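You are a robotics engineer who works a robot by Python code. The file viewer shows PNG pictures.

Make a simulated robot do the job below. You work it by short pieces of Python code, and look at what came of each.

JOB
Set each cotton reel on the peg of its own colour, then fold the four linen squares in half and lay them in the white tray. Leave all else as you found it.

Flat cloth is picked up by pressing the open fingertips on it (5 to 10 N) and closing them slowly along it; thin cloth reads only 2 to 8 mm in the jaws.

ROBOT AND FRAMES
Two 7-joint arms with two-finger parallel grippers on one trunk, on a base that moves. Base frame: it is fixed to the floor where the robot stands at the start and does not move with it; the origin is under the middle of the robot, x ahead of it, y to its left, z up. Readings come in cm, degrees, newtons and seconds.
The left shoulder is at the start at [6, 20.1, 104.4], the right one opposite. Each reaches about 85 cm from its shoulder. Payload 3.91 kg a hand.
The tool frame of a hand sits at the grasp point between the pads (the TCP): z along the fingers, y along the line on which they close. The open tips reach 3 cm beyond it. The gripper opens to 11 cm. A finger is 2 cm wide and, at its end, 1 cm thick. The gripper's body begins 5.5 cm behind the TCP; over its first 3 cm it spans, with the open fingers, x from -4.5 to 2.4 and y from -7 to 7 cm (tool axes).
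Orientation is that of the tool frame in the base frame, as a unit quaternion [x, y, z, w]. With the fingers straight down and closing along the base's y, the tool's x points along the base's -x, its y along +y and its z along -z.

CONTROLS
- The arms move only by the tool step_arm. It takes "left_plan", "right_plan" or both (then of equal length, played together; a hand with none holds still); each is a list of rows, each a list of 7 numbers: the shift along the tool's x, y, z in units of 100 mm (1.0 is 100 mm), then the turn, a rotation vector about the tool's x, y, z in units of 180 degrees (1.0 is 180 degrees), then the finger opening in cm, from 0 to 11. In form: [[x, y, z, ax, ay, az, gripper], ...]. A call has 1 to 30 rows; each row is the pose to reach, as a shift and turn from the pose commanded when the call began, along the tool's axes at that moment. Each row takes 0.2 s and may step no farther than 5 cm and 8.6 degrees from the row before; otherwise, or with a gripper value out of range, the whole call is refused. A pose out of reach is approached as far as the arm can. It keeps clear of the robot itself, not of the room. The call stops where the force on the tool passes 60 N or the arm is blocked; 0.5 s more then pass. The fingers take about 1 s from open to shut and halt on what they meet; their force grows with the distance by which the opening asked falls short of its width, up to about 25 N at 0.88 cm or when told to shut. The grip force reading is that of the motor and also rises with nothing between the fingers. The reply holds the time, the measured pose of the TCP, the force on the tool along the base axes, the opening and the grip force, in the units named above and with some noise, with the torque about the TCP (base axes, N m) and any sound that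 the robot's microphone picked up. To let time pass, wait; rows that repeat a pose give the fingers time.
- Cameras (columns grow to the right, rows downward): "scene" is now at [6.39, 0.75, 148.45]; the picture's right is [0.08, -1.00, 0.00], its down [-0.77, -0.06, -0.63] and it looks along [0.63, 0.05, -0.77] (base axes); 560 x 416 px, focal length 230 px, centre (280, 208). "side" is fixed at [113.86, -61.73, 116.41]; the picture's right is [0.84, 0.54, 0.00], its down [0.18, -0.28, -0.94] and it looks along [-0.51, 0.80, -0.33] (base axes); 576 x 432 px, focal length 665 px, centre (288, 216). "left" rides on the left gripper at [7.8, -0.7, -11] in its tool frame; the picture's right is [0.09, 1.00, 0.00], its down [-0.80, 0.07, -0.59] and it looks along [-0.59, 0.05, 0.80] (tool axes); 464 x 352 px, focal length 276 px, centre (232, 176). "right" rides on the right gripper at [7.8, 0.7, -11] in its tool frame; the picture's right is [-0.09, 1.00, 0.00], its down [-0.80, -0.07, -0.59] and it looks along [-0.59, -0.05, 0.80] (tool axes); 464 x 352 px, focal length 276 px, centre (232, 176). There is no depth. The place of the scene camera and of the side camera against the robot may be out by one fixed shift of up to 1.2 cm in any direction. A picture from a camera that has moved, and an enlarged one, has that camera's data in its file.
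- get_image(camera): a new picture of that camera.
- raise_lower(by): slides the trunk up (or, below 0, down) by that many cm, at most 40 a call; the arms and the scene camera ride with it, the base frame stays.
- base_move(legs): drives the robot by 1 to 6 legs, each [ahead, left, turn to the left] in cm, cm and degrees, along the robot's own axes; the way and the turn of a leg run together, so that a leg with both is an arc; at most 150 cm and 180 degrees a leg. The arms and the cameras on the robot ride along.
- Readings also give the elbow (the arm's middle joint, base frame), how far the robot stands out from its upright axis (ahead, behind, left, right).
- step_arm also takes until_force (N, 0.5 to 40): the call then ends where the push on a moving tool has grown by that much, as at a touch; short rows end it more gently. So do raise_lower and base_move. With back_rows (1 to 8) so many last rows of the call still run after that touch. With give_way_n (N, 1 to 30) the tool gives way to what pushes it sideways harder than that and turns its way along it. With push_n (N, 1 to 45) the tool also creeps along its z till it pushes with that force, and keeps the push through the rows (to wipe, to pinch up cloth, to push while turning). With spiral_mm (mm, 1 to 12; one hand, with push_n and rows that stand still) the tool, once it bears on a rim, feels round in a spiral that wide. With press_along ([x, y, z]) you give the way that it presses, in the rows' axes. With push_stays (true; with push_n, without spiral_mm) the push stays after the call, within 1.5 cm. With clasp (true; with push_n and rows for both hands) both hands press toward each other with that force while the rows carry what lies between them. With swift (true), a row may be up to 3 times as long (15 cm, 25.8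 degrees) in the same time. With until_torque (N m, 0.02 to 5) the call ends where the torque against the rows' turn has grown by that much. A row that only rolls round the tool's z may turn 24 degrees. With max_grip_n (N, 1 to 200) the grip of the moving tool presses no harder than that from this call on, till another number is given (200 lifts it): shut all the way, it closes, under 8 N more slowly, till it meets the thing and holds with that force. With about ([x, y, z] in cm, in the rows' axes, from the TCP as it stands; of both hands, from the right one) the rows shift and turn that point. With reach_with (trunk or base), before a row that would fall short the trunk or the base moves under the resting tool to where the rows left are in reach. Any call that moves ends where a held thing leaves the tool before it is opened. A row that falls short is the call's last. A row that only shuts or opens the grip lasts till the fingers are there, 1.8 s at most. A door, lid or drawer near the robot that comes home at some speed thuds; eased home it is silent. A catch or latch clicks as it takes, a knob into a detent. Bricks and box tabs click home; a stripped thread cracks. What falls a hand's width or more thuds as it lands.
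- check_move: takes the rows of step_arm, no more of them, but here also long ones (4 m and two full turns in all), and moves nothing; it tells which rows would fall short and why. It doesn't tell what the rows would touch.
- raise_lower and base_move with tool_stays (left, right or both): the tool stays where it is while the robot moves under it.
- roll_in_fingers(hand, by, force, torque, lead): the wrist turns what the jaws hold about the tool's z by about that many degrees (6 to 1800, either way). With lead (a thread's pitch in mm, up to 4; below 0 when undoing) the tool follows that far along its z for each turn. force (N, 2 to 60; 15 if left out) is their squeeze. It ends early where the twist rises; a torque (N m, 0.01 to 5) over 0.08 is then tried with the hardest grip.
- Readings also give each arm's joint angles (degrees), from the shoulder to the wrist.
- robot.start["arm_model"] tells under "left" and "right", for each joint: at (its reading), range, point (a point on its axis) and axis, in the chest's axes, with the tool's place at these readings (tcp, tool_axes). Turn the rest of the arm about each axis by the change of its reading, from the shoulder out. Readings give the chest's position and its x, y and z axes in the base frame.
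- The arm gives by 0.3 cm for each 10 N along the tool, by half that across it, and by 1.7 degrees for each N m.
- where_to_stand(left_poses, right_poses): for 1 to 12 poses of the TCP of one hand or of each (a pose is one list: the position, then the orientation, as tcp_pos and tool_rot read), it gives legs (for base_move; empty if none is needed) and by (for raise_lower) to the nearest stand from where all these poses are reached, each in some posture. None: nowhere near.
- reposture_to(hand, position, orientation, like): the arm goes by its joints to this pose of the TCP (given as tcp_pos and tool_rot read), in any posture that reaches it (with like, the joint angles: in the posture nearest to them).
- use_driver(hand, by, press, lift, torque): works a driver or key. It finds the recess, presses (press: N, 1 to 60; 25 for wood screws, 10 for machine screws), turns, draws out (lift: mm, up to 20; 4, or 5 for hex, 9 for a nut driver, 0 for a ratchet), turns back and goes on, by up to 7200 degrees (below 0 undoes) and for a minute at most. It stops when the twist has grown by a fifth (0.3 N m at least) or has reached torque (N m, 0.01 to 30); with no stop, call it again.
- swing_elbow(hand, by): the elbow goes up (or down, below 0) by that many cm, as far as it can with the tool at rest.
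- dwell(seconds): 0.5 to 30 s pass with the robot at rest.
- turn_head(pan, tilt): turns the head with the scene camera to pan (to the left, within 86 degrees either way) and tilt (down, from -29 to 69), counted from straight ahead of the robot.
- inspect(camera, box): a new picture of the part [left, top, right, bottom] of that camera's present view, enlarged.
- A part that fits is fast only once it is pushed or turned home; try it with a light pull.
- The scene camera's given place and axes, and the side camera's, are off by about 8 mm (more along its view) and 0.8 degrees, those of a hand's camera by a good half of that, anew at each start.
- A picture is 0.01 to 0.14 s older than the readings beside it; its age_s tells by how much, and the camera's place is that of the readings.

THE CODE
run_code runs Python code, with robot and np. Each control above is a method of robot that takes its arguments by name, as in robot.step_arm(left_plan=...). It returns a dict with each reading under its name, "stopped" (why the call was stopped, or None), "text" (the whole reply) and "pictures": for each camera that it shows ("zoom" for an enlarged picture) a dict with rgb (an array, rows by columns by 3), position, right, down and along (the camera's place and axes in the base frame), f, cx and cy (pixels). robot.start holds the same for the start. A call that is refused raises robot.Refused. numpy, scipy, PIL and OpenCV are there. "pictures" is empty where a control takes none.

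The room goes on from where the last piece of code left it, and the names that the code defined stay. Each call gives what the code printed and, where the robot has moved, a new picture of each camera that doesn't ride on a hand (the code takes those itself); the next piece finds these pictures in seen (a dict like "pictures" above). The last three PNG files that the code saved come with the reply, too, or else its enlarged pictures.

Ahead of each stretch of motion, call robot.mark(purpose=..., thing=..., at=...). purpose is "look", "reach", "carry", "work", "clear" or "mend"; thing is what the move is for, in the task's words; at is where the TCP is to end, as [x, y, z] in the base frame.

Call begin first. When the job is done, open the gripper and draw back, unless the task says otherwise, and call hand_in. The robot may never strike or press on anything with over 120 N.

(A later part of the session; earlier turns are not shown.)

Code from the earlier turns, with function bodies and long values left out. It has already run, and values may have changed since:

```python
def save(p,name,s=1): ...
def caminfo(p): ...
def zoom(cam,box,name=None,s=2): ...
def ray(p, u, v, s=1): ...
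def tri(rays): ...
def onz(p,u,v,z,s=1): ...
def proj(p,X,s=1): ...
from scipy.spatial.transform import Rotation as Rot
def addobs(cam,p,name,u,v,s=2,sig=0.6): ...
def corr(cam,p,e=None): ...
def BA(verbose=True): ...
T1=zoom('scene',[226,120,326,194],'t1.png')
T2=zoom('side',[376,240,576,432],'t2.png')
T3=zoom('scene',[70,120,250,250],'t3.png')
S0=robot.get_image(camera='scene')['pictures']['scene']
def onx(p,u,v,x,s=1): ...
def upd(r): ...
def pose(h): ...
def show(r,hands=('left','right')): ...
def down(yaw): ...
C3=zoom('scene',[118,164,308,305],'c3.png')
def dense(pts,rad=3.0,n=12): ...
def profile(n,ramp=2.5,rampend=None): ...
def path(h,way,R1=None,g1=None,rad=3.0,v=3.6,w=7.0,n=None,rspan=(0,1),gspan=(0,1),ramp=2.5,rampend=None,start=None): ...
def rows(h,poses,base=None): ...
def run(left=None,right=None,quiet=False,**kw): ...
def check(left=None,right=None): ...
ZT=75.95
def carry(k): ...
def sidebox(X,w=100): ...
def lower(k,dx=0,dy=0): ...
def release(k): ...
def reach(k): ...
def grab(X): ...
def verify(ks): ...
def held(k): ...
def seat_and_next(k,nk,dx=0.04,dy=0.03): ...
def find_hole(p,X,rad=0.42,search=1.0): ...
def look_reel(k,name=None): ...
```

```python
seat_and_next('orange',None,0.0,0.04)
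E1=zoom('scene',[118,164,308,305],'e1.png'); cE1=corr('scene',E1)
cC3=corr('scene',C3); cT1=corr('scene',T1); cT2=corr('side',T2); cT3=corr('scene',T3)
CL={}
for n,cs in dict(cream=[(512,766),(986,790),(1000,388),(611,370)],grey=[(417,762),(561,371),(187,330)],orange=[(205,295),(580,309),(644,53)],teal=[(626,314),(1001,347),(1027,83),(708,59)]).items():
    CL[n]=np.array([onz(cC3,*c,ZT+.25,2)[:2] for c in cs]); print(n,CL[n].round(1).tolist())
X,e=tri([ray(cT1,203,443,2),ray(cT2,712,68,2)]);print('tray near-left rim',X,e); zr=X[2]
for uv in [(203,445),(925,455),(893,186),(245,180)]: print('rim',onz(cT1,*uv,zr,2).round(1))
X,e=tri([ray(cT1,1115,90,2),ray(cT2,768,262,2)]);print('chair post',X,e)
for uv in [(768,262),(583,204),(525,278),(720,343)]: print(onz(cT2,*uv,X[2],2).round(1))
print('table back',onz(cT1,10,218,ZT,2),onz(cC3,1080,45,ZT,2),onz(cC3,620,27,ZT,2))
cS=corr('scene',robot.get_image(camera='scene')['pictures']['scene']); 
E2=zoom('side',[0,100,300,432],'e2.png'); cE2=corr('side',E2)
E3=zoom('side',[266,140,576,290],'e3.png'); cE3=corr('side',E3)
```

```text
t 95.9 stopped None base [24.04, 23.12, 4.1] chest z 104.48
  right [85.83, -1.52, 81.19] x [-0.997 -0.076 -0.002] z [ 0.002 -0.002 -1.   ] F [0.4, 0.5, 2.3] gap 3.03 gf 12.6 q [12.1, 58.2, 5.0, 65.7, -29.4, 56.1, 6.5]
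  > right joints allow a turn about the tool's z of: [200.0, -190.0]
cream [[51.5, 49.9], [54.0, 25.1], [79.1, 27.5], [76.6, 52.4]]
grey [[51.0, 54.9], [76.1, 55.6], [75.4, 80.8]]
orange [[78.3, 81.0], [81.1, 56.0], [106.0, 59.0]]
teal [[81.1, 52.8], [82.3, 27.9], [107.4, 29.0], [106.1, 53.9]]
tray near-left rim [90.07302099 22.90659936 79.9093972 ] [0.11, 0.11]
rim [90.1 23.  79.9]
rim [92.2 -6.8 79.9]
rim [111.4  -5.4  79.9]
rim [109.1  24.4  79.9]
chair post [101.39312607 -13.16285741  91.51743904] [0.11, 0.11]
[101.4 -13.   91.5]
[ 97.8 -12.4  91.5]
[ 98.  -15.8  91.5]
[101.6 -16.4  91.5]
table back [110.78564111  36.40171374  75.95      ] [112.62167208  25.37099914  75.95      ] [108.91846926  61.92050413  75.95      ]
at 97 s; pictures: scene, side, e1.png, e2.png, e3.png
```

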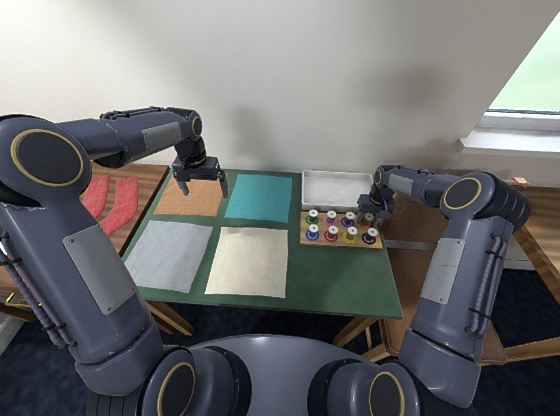

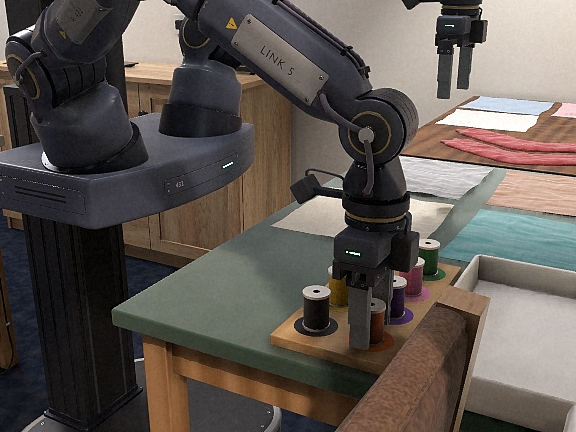

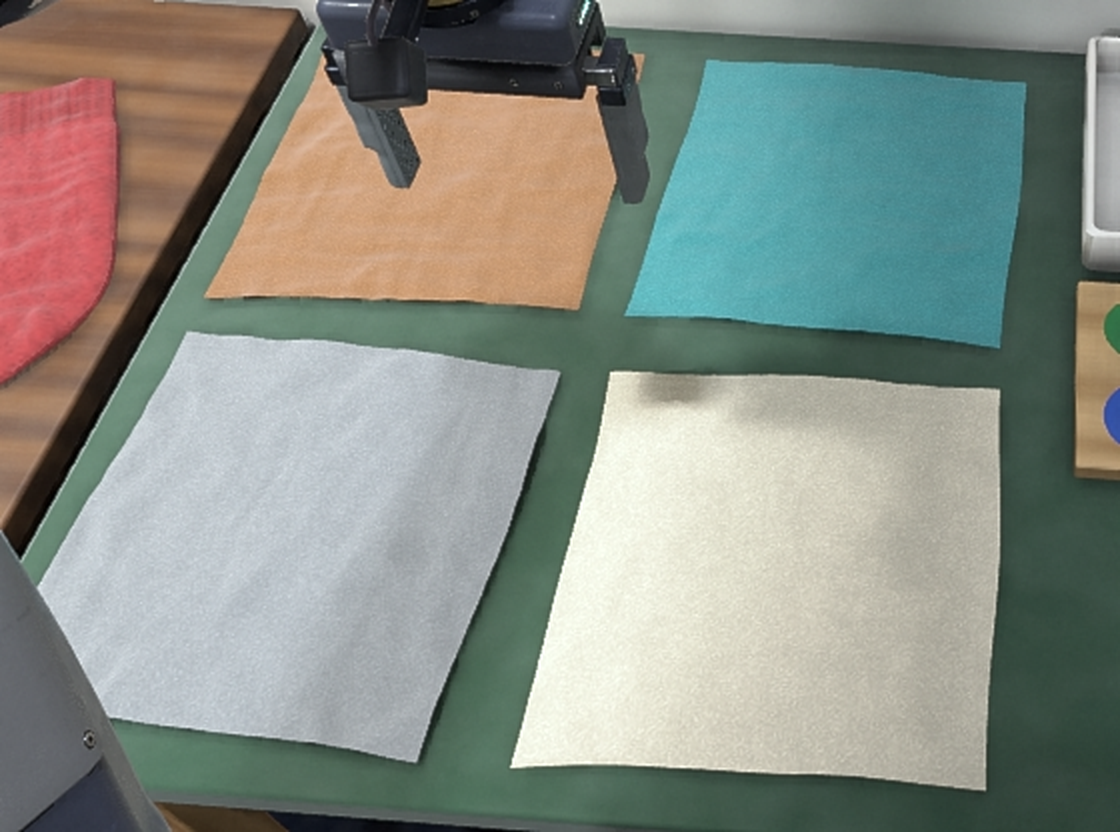

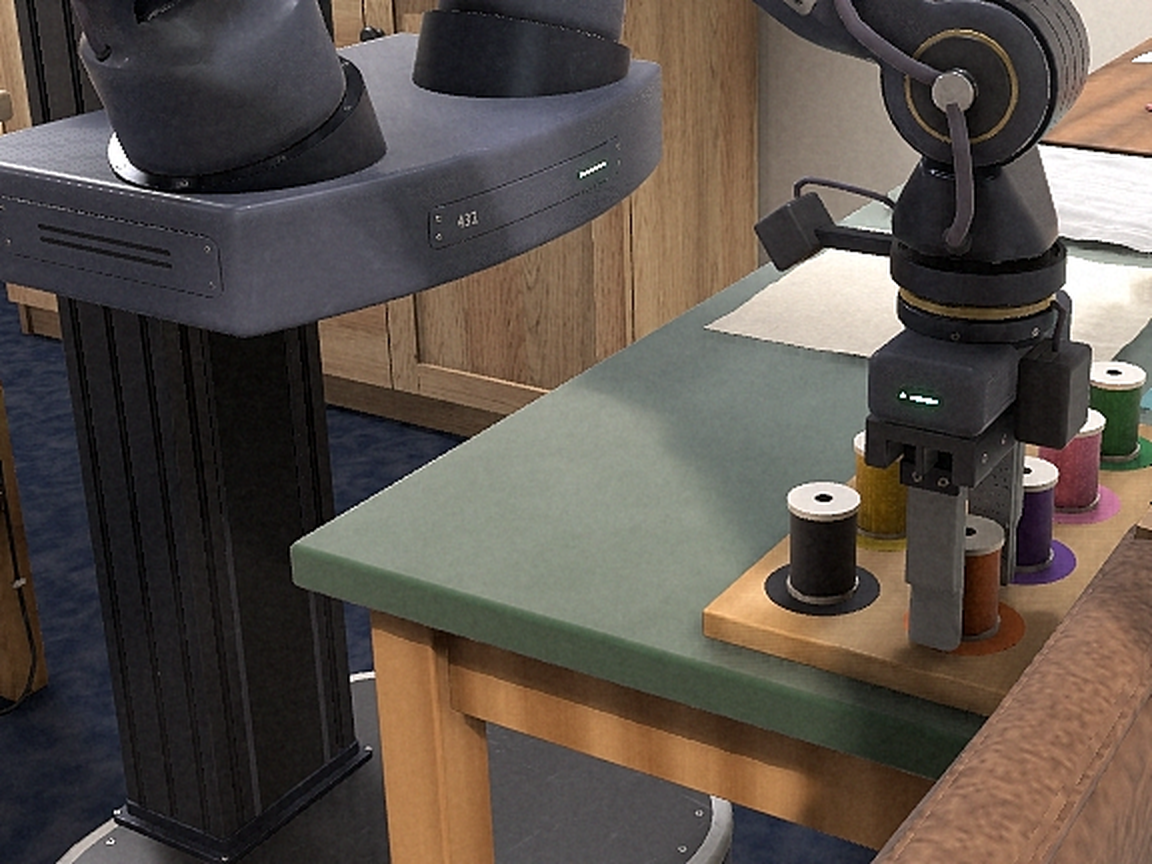

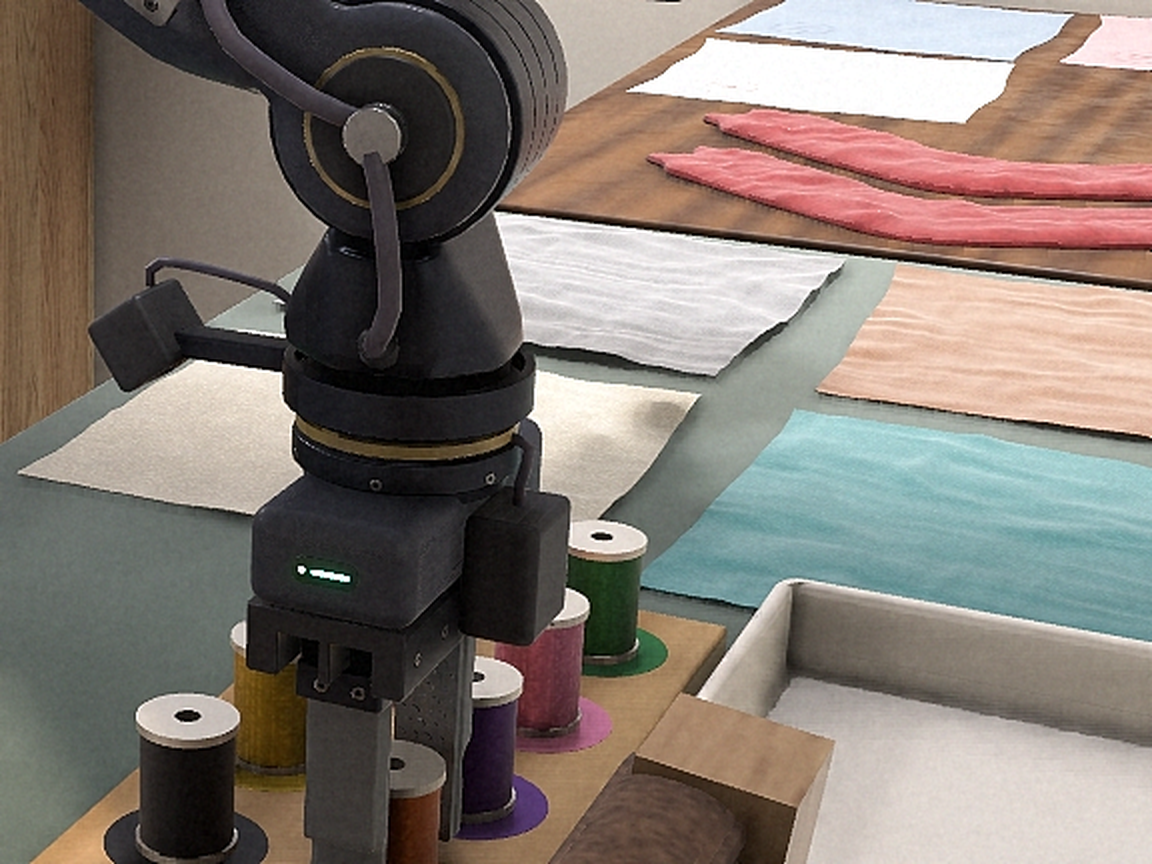

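```python
TH=4.1; RT=Rot.from_euler('z',TH,degrees=True)
def W(u,v,z): return RT.apply([u,v,z])
def T(p): return RT.inv().apply(np.r_[p,0][:3] if len(p)==2 else p)
b0=np.array([24.04,23.12,0]); print('base in table frame',T(b0))
for z in (20,22,24,26):
    print(z,'col',[T(onz(cE2,*uv,z,2)-b0)[:2].round(1).tolist() for uv in [(127,812),(225,852),(360,748)]],'base',[T(onz(cE2,*uv,z,2)-b0)[:2].round(1).tolist() for uv in [(360,674),(715,796),(733,815),(728,850),(55,862)]])
for z in (84,86,88): print(z,'chest top',[T(onz(cE2,*uv,z,2)-b0)[:2].round(1).tolist() for uv in [(238,205),(660,62),(0,165)]])
c=onz(cE2,238,205,86,2); print([ (z,proj(cE2,[c[0],c[1],z],2).round(0)) for z in (77,78,79,80)])
p0,R0=pose('right')
def onplane(p,u,v,P0,nrm,s=2):
    o,d=ray(p,u,v,s); return o+d*((P0-o)@nrm)/(d@nrm)
for yy in (-1.7,0,1.7): print(yy,[R0.inv().apply(onplane(cE3,*uv,p0+R0.apply([0,yy+0.7,0]),R0.apply([0,1,0]))-p0).round(1).tolist() for uv in [(88,330),(128,392),(150,262)]])
for t in ([2.2,-6.5,-5.5],[2.2,-6,-5.5],[-2.2,-6,-5.5],[-2.2,-5.5,-5.5],[2.2,-5,-5.5]): print(t,proj(cE3,p0+R0.apply(t),2).round(0))
for n in CL: print(n,[T(c)[:2].round(1).tolist() for c in CL[n]])
print('tray',[T(onz(cT1,*uv,zr,2)).round(1).tolist() for uv in [(203,445),(925,455),(893,186),(245,180)]])
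print('post',[T(onz(cT2,*uv,91.5,2)).round(1).tolist() for uv in [(768,262),(583,204),(525,278),(720,343)]])
cS0=corr('scene',S0); print('legs',[T(onz(cS0,*uv,0,2))[:2].round(1).tolist() for uv in [(582,592),(595,594),(330,591),(315,592),(620,620)]])
print('leg side',[T(onplane(cE2,*uv,W(0,-12.3,0),W(0,1,0))).round(1).tolist() for uv in [(372,620),(432,640),(452,710)]], T(onz(cE2,292,547,ZT,2)))
```

```text
base in table frame [25.63149733 21.34203234  0.        ]
20 col [[-29.1, -2.7], [-17.2, -2.7], [-17.4, 15.0]] base [[-26.1, 25.2], [16.2, 24.6], [19.0, 23.0], [21.0, 18.4], [-29.1, -10.7]]
22 col [[-26.8, -4.6], [-15.1, -4.6], [-15.2, 12.8]] base [[-23.8, 22.8], [17.6, 22.2], [20.3, 20.6], [22.3, 16.1], [-26.8, -12.4]]
24 col [[-24.4, -6.4], [-13.0, -6.4], [-13.1, 10.6]] base [[-21.5, 20.3], [19.0, 19.8], [21.7, 18.2], [23.6, 13.8], [-24.4, -14.1]]
26 col [[-22.1, -8.3], [-10.9, -8.3], [-11.0, 8.4]] base [[-19.2, 17.9], [20.4, 17.4], [23.0, 15.8], [24.9, 11.6], [-22.0, -15.8]]
84 chest top [[3.1, -13.0], [3.5, 38.1], [-18.8, -13.5]]
86 chest top [[8.2, -17.9], [8.6, 29.9], [-12.3, -18.4]]
88 chest top [[13.3, -22.9], [13.7, 21.6], [-5.7, -23.4]]
[(77, array([253., 345.])), (78, array([251., 330.])), (79, array([250., 314.])), (80, array([248., 299.]))]
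-1.7 [[9.7, -1.0, -12.9], [8.3, -1.0, -11.2], [7.6, -1.0, -15.3]]
0 [[10.6, 0.7, -12.3], [9.2, 0.7, -10.6], [8.5, 0.7, -14.7]]
1.7 [[11.5, 2.4, -11.7], [10.1, 2.4, -9.9], [9.4, 2.4, -14.2]]
[2.2, -6.5, -5.5] [234. 683.]
[2.2, -6, -5.5] [242. 676.]
[-2.2, -6, -5.5] [393. 710.]
[-2.2, -5.5, -5.5] [400. 703.]
[2.2, -5, -5.5] [257. 663.]
cream [[55.0, 46.1], [55.7, 21.2], [80.9, 21.8], [80.2, 46.8]]
grey [[54.8, 51.1], [79.8, 50.0], [81.0, 75.2]]
orange [[83.9, 75.2], [84.8, 50.0], [109.9, 51.3]]
teal [[84.7, 46.9], [84.1, 21.9], [109.2, 21.3], [109.7, 46.2]]
tray [[91.5, 16.5, 79.9], [91.5, -13.4, 79.9], [110.7, -13.3, 79.9], [110.5, 16.5, 79.9]]
post [[100.2, -20.1, 91.5], [96.7, -19.4, 91.5], [96.6, -22.8, 91.5], [100.2, -23.5, 91.5]]
legs [[56.1, -8.3], [55.5, -12.4], [55.6, 71.4], [55.2, 76.0], [47.7, -19.7]]
leg side [[56.2, -12.3, 71.8], [59.9, -12.3, 71.7], [60.9, -12.3, 68.0]] [ 53.19103766 -14.20179743  75.95      ]
at 97 s; pictures: none, as the robot has not moved
```

```python
def midline(cs):
    # cs: corners near-left, near-right, far-right, far-left in the table frame
    cs=np.array(cs,float); ml=(cs[0]+cs[3])/2; mr=(cs[1]+cs[2])/2; c=(ml+mr)/2; d=(ml-mr)/np.linalg.norm(ml-mr)
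    return c,np.degrees(np.arctan2(-d[0],d[1]))
HALF=8.6
def pair(u,v,z,yaw=0,tilt=0,half=None,tip=False):
    # poses of both hands on a line through (u,v); tilt>0 points the fingers away from the robot; tip: (u,v,z) is the fingertips' place
    half=HALF if half is None else half
    Ry=Rot.from_euler('z',TH+yaw,degrees=True); Rt=Ry*Rot.from_euler('y',-tilt,degrees=True)
    out={}
    for h,sg in(('left',1),('right',-1)):
        R=Rt*down(-90*sg); p=W(u,v,z)+Ry.apply([0,sg*half,0])
        if tip: p=p-R.apply([0,0,3])
        out[h]=(p,R)
    return out
p0,_=pose('right'); robot.mark(purpose='clear',thing='orange cotton reel',at=[float(p0[0]),float(p0[1]),float(p0[2]+6)])
r=upd(robot.raise_lower(by=6)); show(r)
cc,yaw=midline([T(c)[:2] for c in CL['cream']]); print(cc,yaw)
G=pair(*cc,80.2,yaw); PIN=5.0
pr=path('right',[G['right'][0]+[0,0,8],G['right'][0]],G['right'][1],PIN,n=16,rad=6,rspan=(0.03,0.92))
pl=path('left',[G['left'][0]+[0,0,8],G['left'][0]],G['left'][1],PIN,n=16,rad=6,rspan=(0.0,0.9),gspan=(0,0.7))
print(np.array([T(p[0]) for p in pr]).round(1))
check(left=pl,right=pr)
```

```text
t 98.0 stopped None base [24.04, 23.12, 4.1] chest z 110.42
  left [74.58, 52.66, 105.39] x [-0.998 -0.066 -0.   ] z [ 0.  0. -1.] F [-0.7, 0.1, 0.2] gap 11.0 gf 0.0 q [-0.9, 31.3, -1.8, 81.7, -20.7, 68.0, 7.3]
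  right [85.86, -1.48, 87.03] x [-0.997 -0.076 -0.   ] z [ 0.  0. -1.] F [0.1, 0.0, 0.3] gap 5.23 gf 0.1 q [12.0, 58.3, 4.8, 65.7, -29.2, 56.1, 6.4]
[67.91997409 33.98089347] 1.6110034547472223
[[85.2 -7.1 87. ]
 [84.4 -5.4 87.1]
 [82.9 -2.6 87.2]
 [81.4  0.2 87.3]
 [79.9  3.  87.4]
 [78.5  5.8 87.5]
 [77.   8.6 87.6]
 [75.5 11.4 87.7]
 [74.1 14.2 87.8]
 [72.6 17.  87.9]
 [71.1 19.8 88. ]
 [69.7 22.5 87.7]
 [68.5 24.7 85.8]
 [68.2 25.4 82.7]
 [68.2 25.4 80.8]
 [68.2 25.4 80.2]]
every row is in reach
at 98 s; pictures: scene, side
```

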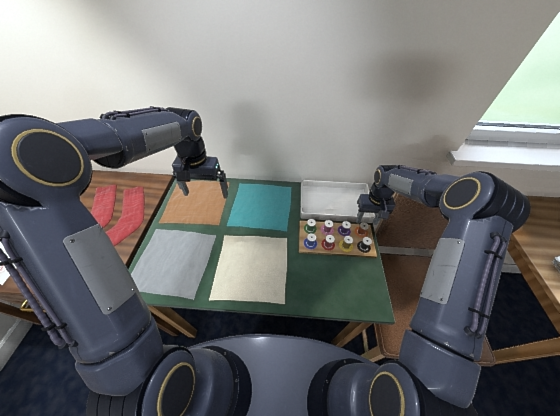

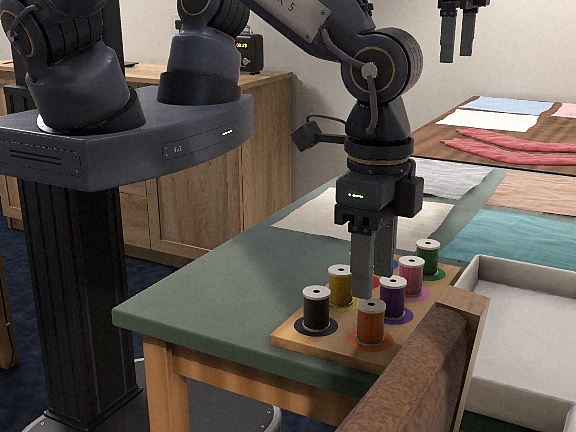

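```python
def mark2(purpose,thing,G): robot.mark(purpose=purpose,thing=thing,at=[round(float(x),1) for x in G['right'][0]])
mark2('reach','cream linen square',pair(*cc,79.2,yaw))
r=run(left=pl,right=pr,max_grip_n=200)
HL=zoom('left',[0,0,464,352],'hl.png'); HR=zoom('right',[0,0,464,352],'hr.png'); zoom('side',[250,150,480,280],'sd.png');
```

```text
t 102.2 stopped None base [24.04, 23.12, 4.1] chest z 110.36
  left [64.35, 47.29, 80.28] x [-0.097  0.995  0.   ] z [ 0.  0. -1.] F [-0.2, 0.5, 0.1] gap 4.97 gf 0.0 q [7.4, 51.3, 0.7, 110.6, -54.4, 25.4, -44.3]
  right [66.16, 30.24, 80.15] x [ 0.102 -0.995  0.004] z [-0.001 -0.004 -1.   ] F [0.4, 0.1, 0.2] gap 4.93 gf 0.0 q [-17.2, 70.2, 14.8, 92.6, -54.9, 41.2, -19.0]
  > left joints allow a turn about the tool's z of: [140.0, -320.0]
  > right joints allow a turn about the tool's z of: [270.0, -160.0]
at 102 s; pictures: scene, side, hl.png, hr.png, sd.png
```

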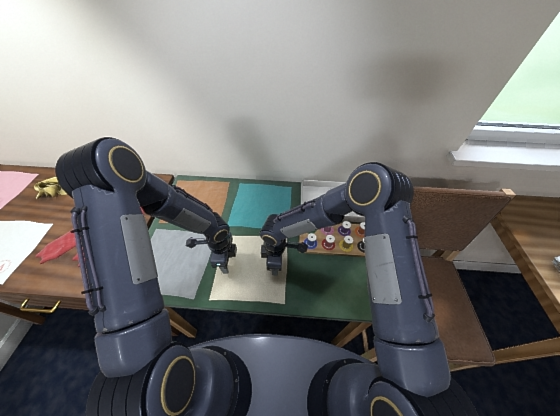

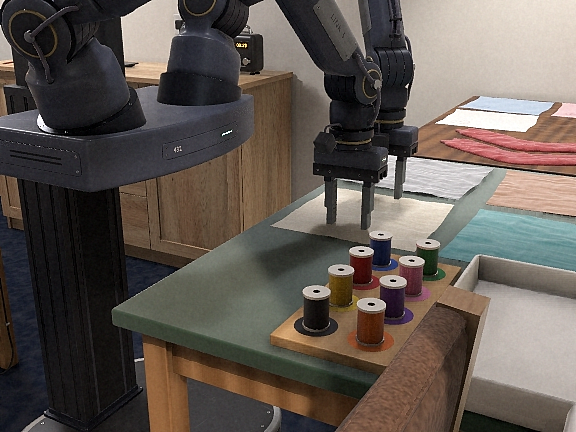

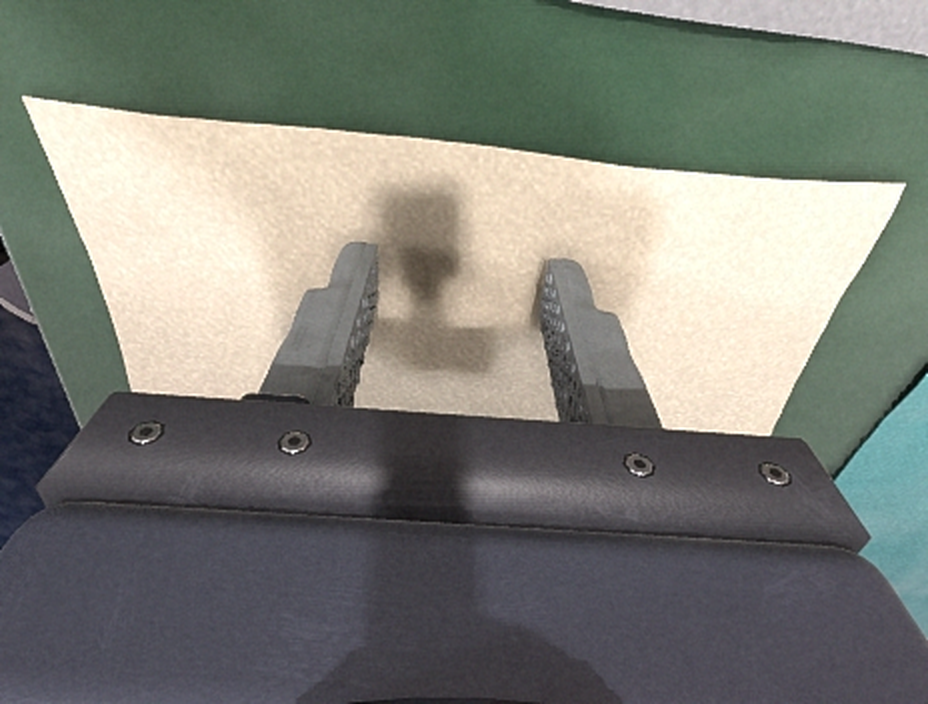

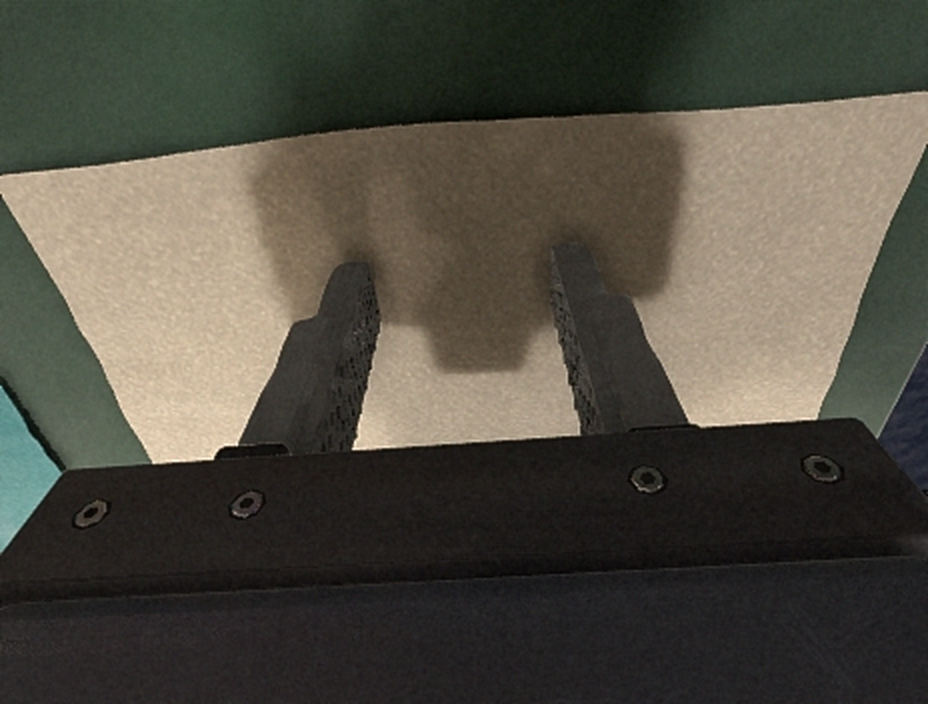

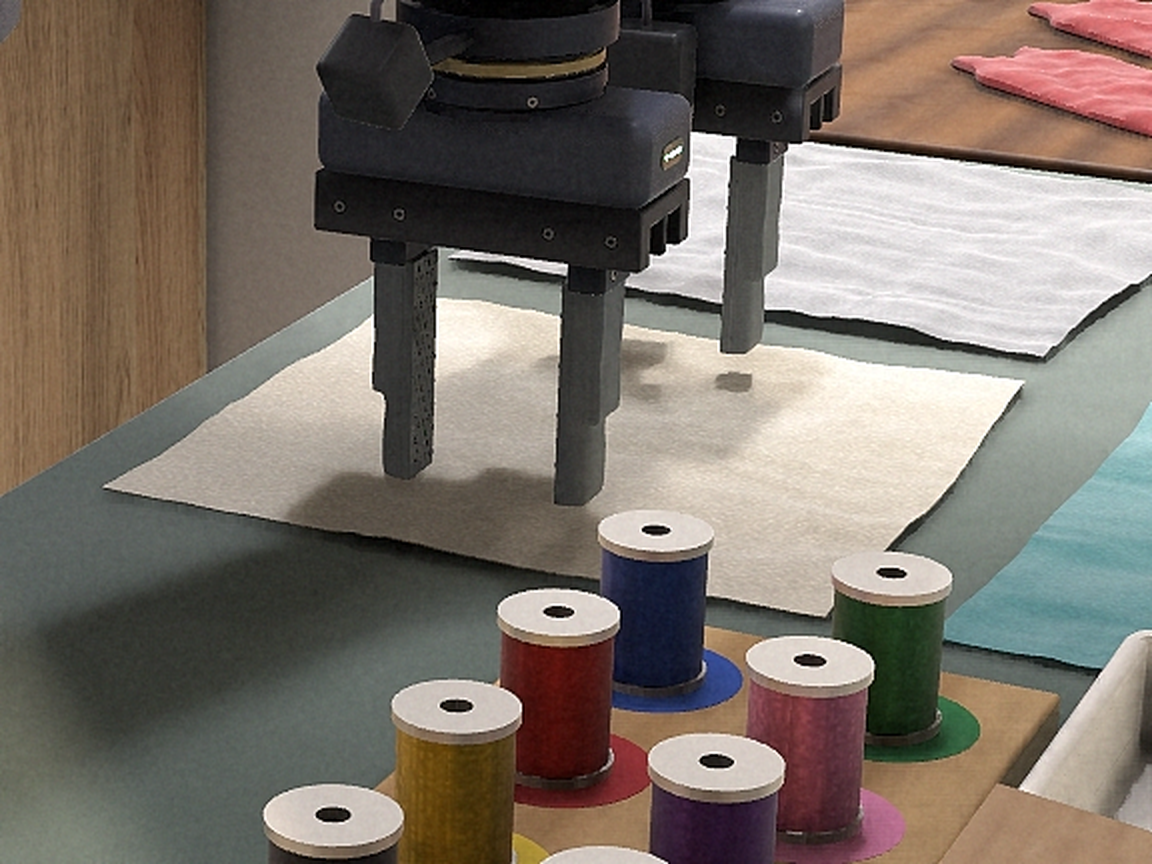

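```python
def pinch(name,G,still=6,steps=10,push=7):
    mark2('reach',name+' linen square',G)
    P={}
    for h in('left','right'):
        p,R=G[h]; P[h]=[(p,R,PIN)]*still+[(p,R,g) for g in np.linspace(PIN,0,steps+1)[1:]]+[(p,R,0.0)]
    return run(left=P['left'],right=P['right'],push_n=push)
r=pinch('cream',pair(*cc,79.6,yaw))
HL=zoom('left',[0,0,464,352],'hl.png'); HR=zoom('right',[0,0,464,352],'hr.png'); zoom('side',[250,150,480,280],'sd.png');
```

```text
t 112.6 stopped None base [24.04, 23.12, 4.1] chest z 110.37
  left [64.36, 47.28, 79.14] x [-0.099  0.995 -0.004] z [-0.001 -0.004 -1.   ] F [-2.0, -0.5, 4.4] gap 0.53 gf 3.3 q [7.5, 53.2, -0.2, 109.6, -55.0, 24.1, -43.8]
  right [66.15, 30.24, 79.16] x [ 0.097 -0.995 -0.004] z [-0.002  0.004 -1.   ] F [-2.5, -0.3, 7.6] gap 0.22 gf 24.8 q [-17.0, 71.5, 14.2, 92.1, -55.3, 39.7, -18.9]
  > left joints allow a turn about the tool's z of: [140.0, -320.0]
  > right joints allow a turn about the tool's z of: [270.0, -160.0]
at 113 s; pictures: scene, side, hl.png, hr.png, sd.png
```

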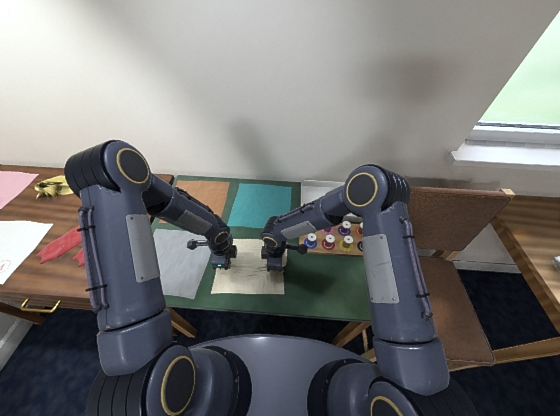

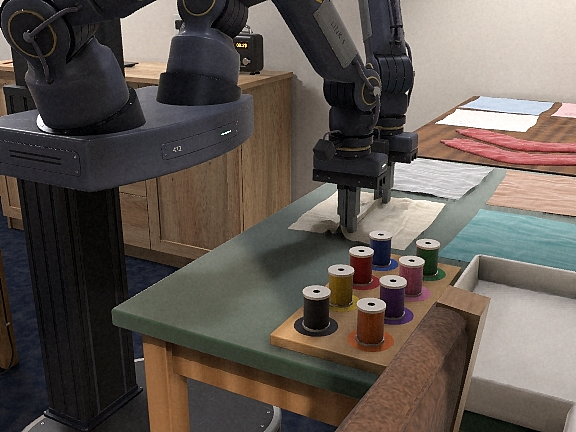

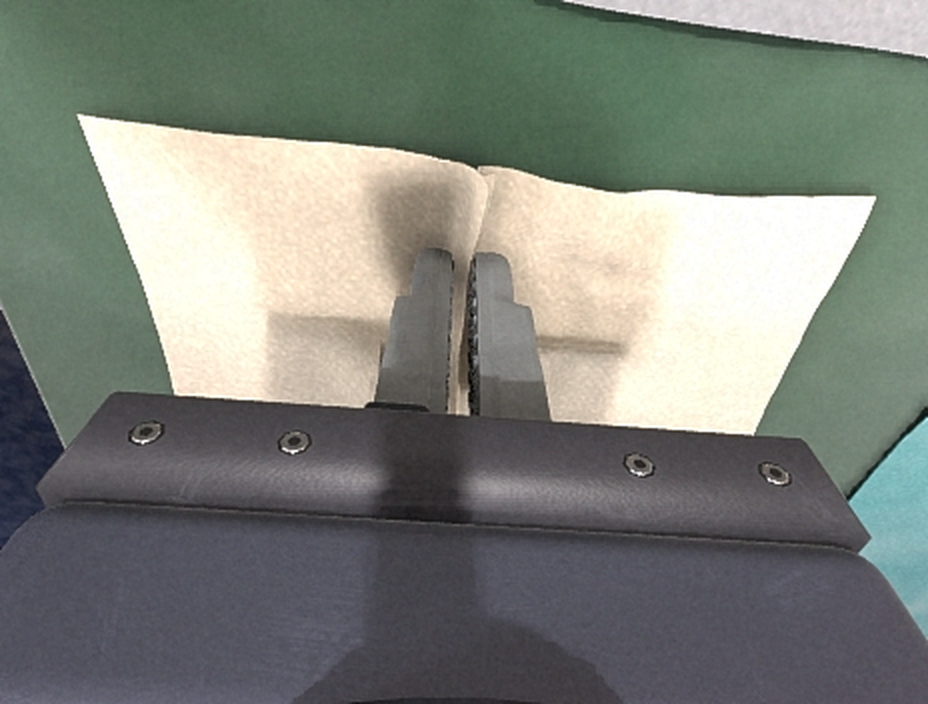

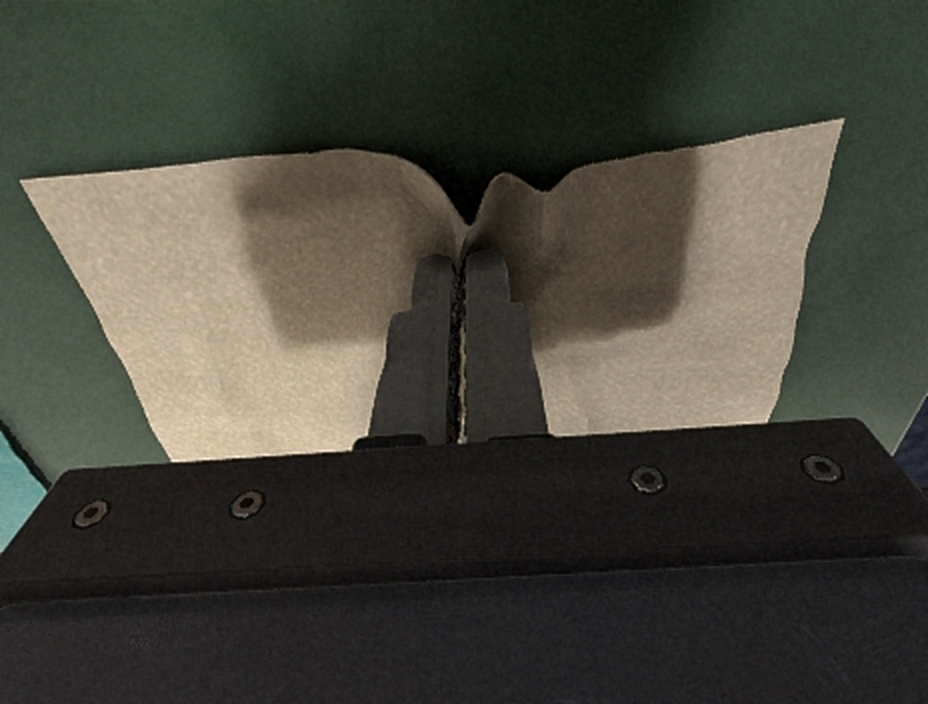

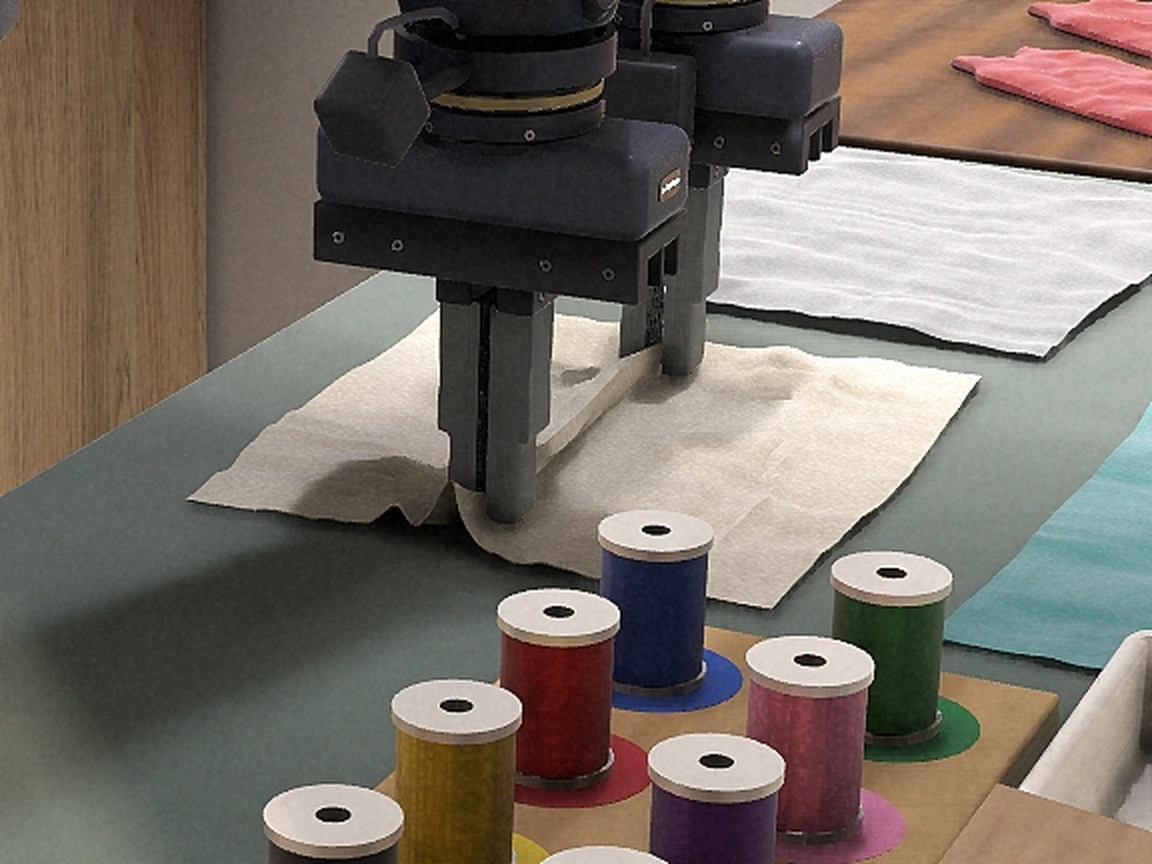

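```python
print(r['text'])
q=robot.inspect(camera='left',box=[170,70,300,220]); print(q['text']); save(q['pictures']['zoom'],'hl.png',2)
zoom('side',[345,170,425,230],'sd.png');
```

```text
time: 112.6
left_tcp_pos: [64.36, 47.28, 79.14]
left_tool_rot: [0.671, 0.741, -0.002, 0.001]
left_ft_force: [-2.0, -0.5, 4.4]
left_mean force: [-1.67, 0.11, 6.77]
left_ft_torque: [-0.05, 0.04, 0.01]
left_finger_gap: 0.53
left_grasp_force: 3.3
left_joint angles: [7.5, 53.2, -0.2, 109.6, -55.0, 24.1, -43.8]
left_elbow: [54.5, 55.7, 128.2]
right_tcp_pos: [66.15, 30.24, 79.16]
right_tool_rot: [0.741, -0.672, -0.002, -0.001]
right_ft_force: [-2.5, -0.3, 7.6]
right_mean force: [-1.5, -0.09, 6.85]
right_ft_torque: [0.0, 0.13, 0.01]
right_finger_gap: 0.22
right_grasp_force: 24.8
right_joint angles: [-17.0, 71.5, 14.2, 92.1, -55.3, 39.7, -18.9]
right_elbow: [61.5, 10.6, 123.7]
left joints allow a turn about the tool's z of: [140.0, -320.0]
right joints allow a turn about the tool's z of: [270.0, -160.0]
trunk travel left (down, up): [-54.8, 4.2]
robot x, y, heading: [24.04, 23.12, 4.1]
stands out: [48.0, 29.0, 37.0, 29.0]
chest position: [24.01, 23.17, 110.37]
chest axes: [[0.9977, 0.0684, -0.0014], [-0.0684, 0.9977, -0.0005], [0.0014, 0.0006, 1.0]]
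head pan, tilt: [4.5, 50.6]
2.35 times; it has an f, cx and cy of its own
at 113 s; pictures: hl.png, sd.png
```

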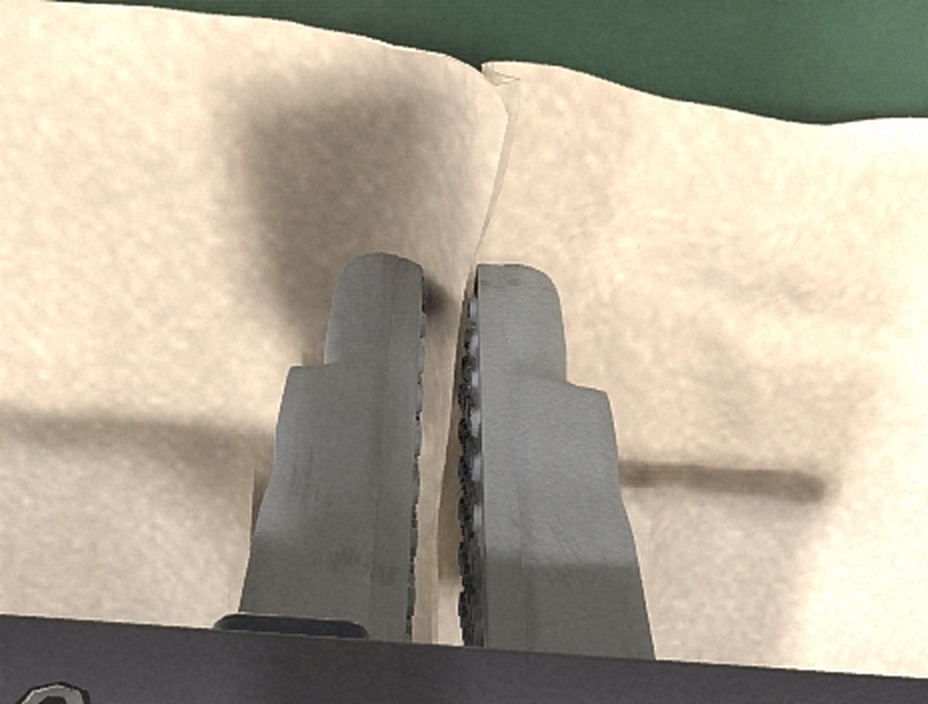

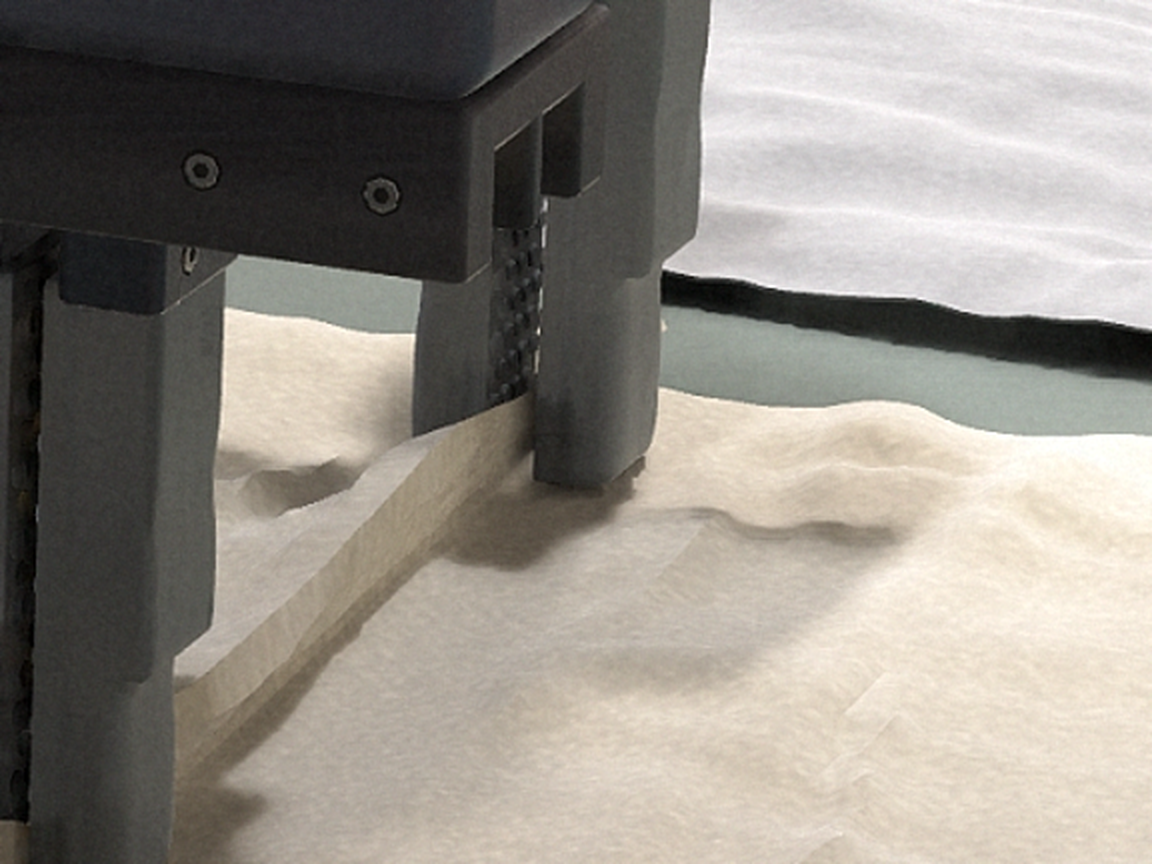

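```python
r=upd(robot.dwell(seconds=0.5)); show(r)
zoom('left',[170,70,300,220],'hl.png');
```

```text
t 113.1 stopped None base [24.04, 23.12, 4.1] chest z 110.37
  left [64.36, 47.28, 79.14] x [-0.099  0.995 -0.004] z [-0.001 -0.004 -1.   ] F [-2.3, -0.2, 5.7] gap 0.53 gf 3.1 q [7.5, 53.2, -0.2, 109.6, -55.0, 24.1, -43.8]
  right [66.15, 30.24, 79.16] x [ 0.097 -0.995 -0.004] z [-0.002  0.004 -1.   ] F [-2.2, -0.4, 7.0] gap 0.22 gf 24.7 q [-16.9, 71.5, 14.2, 92.1, -55.3, 39.8, -18.9]
at 113 s; pictures: scene, side, hl.png
```

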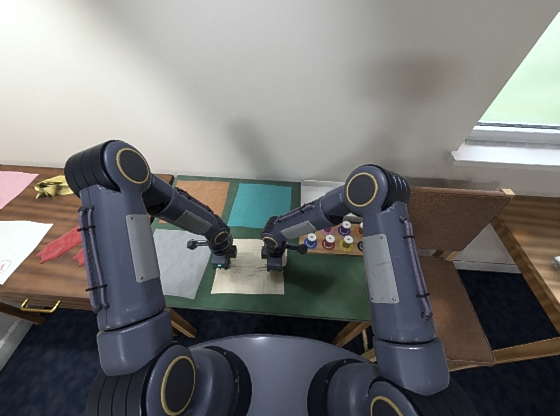

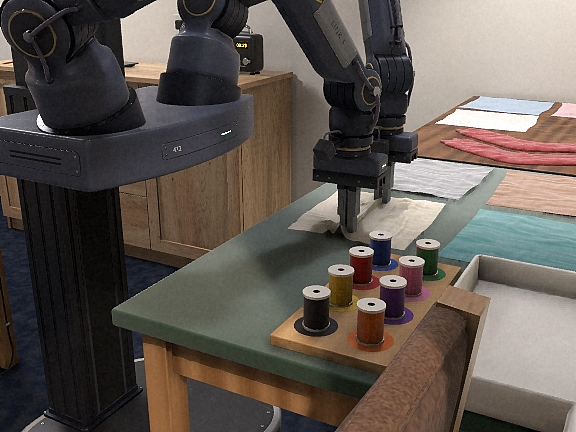

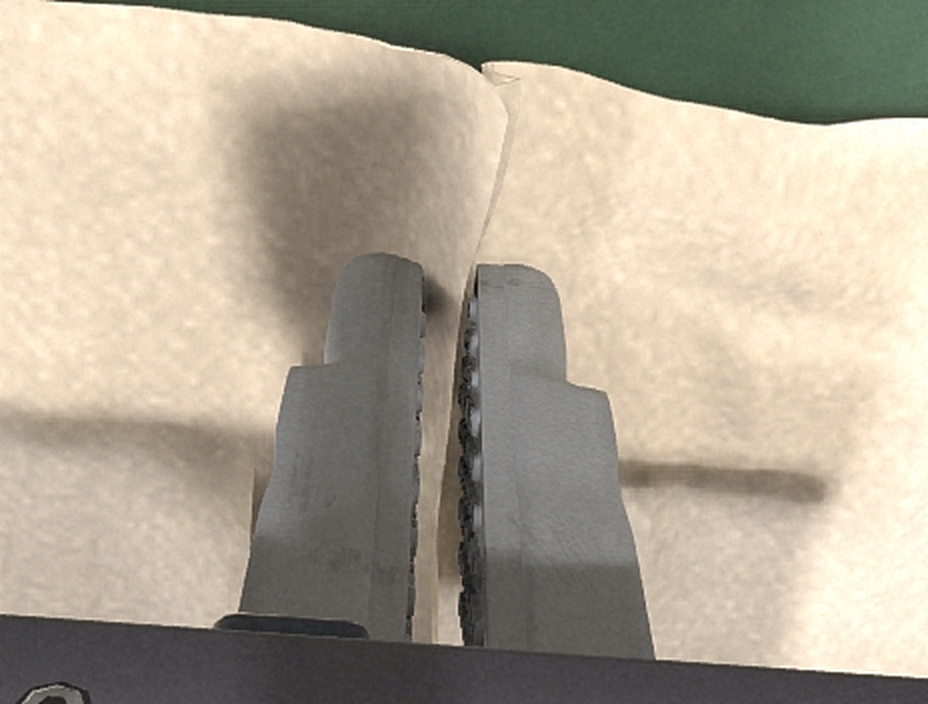

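```python
p,R=pose('left'); robot.mark(purpose='mend',thing='cream linen square',at=[float(x) for x in p])
r=run(left=[(p,R,0.0)]*2,max_grip_n=200)
zoom('left',[170,70,300,220],'hl.png');
```

```text
t 113.6 stopped None base [24.04, 23.12, 4.1] chest z 110.37
  left [64.36, 47.28, 79.14] x [-0.099  0.995 -0.004] z [-0.001 -0.004 -1.   ] F [-2.0, -0.3, 5.5] gap 0.53 gf 3.8 q [7.5, 53.2, -0.2, 109.6, -55.0, 24.1, -43.8]
  > left joints allow a turn about the tool's z of: [140.0, -320.0]
at 114 s; pictures: scene, side, hl.png
```

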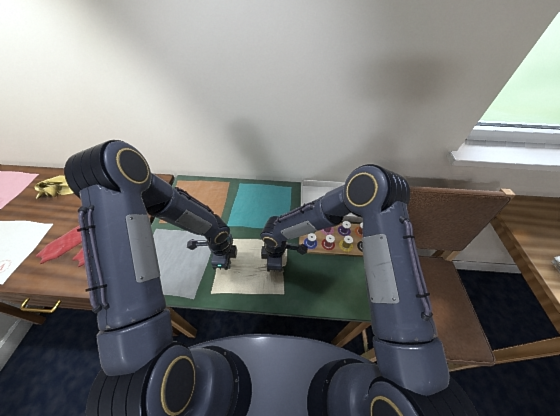

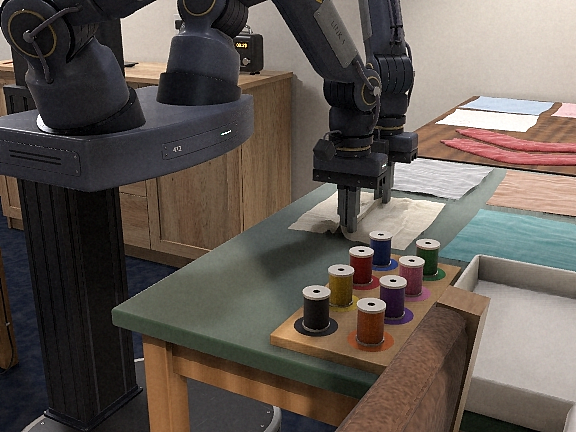

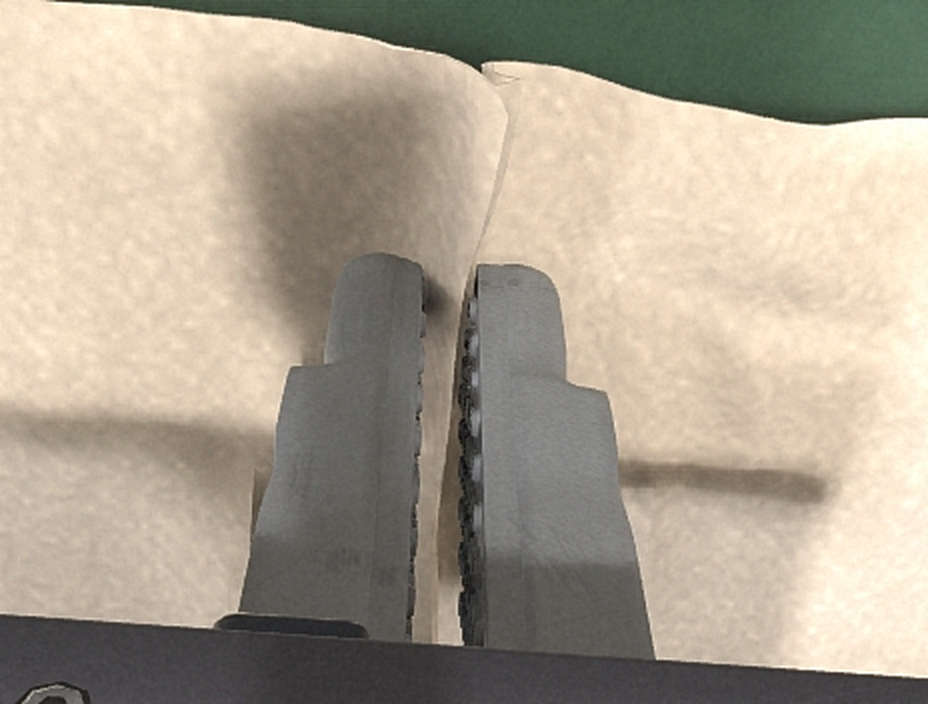

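```python
p,R=pose('left')
r=run(left=[(p,R,1.3),(p,R,0.0)])
zoom('left',[170,70,300,220],'hl.png');
```

```text
t 115.8 stopped None base [24.04, 23.12, 4.1] chest z 110.37
  left [64.34, 47.31, 79.15] x [-0.099  0.995 -0.007] z [-0.004 -0.007 -1.   ] F [0.3, -0.2, 2.2] gap 0.21 gf 25.3 q [7.8, 53.1, 0.0, 109.7, -54.8, 24.1, -44.1]
  > left joints allow a turn about the tool's z of: [140.0, -320.0]
at 116 s; pictures: scene, side, hl.png
```

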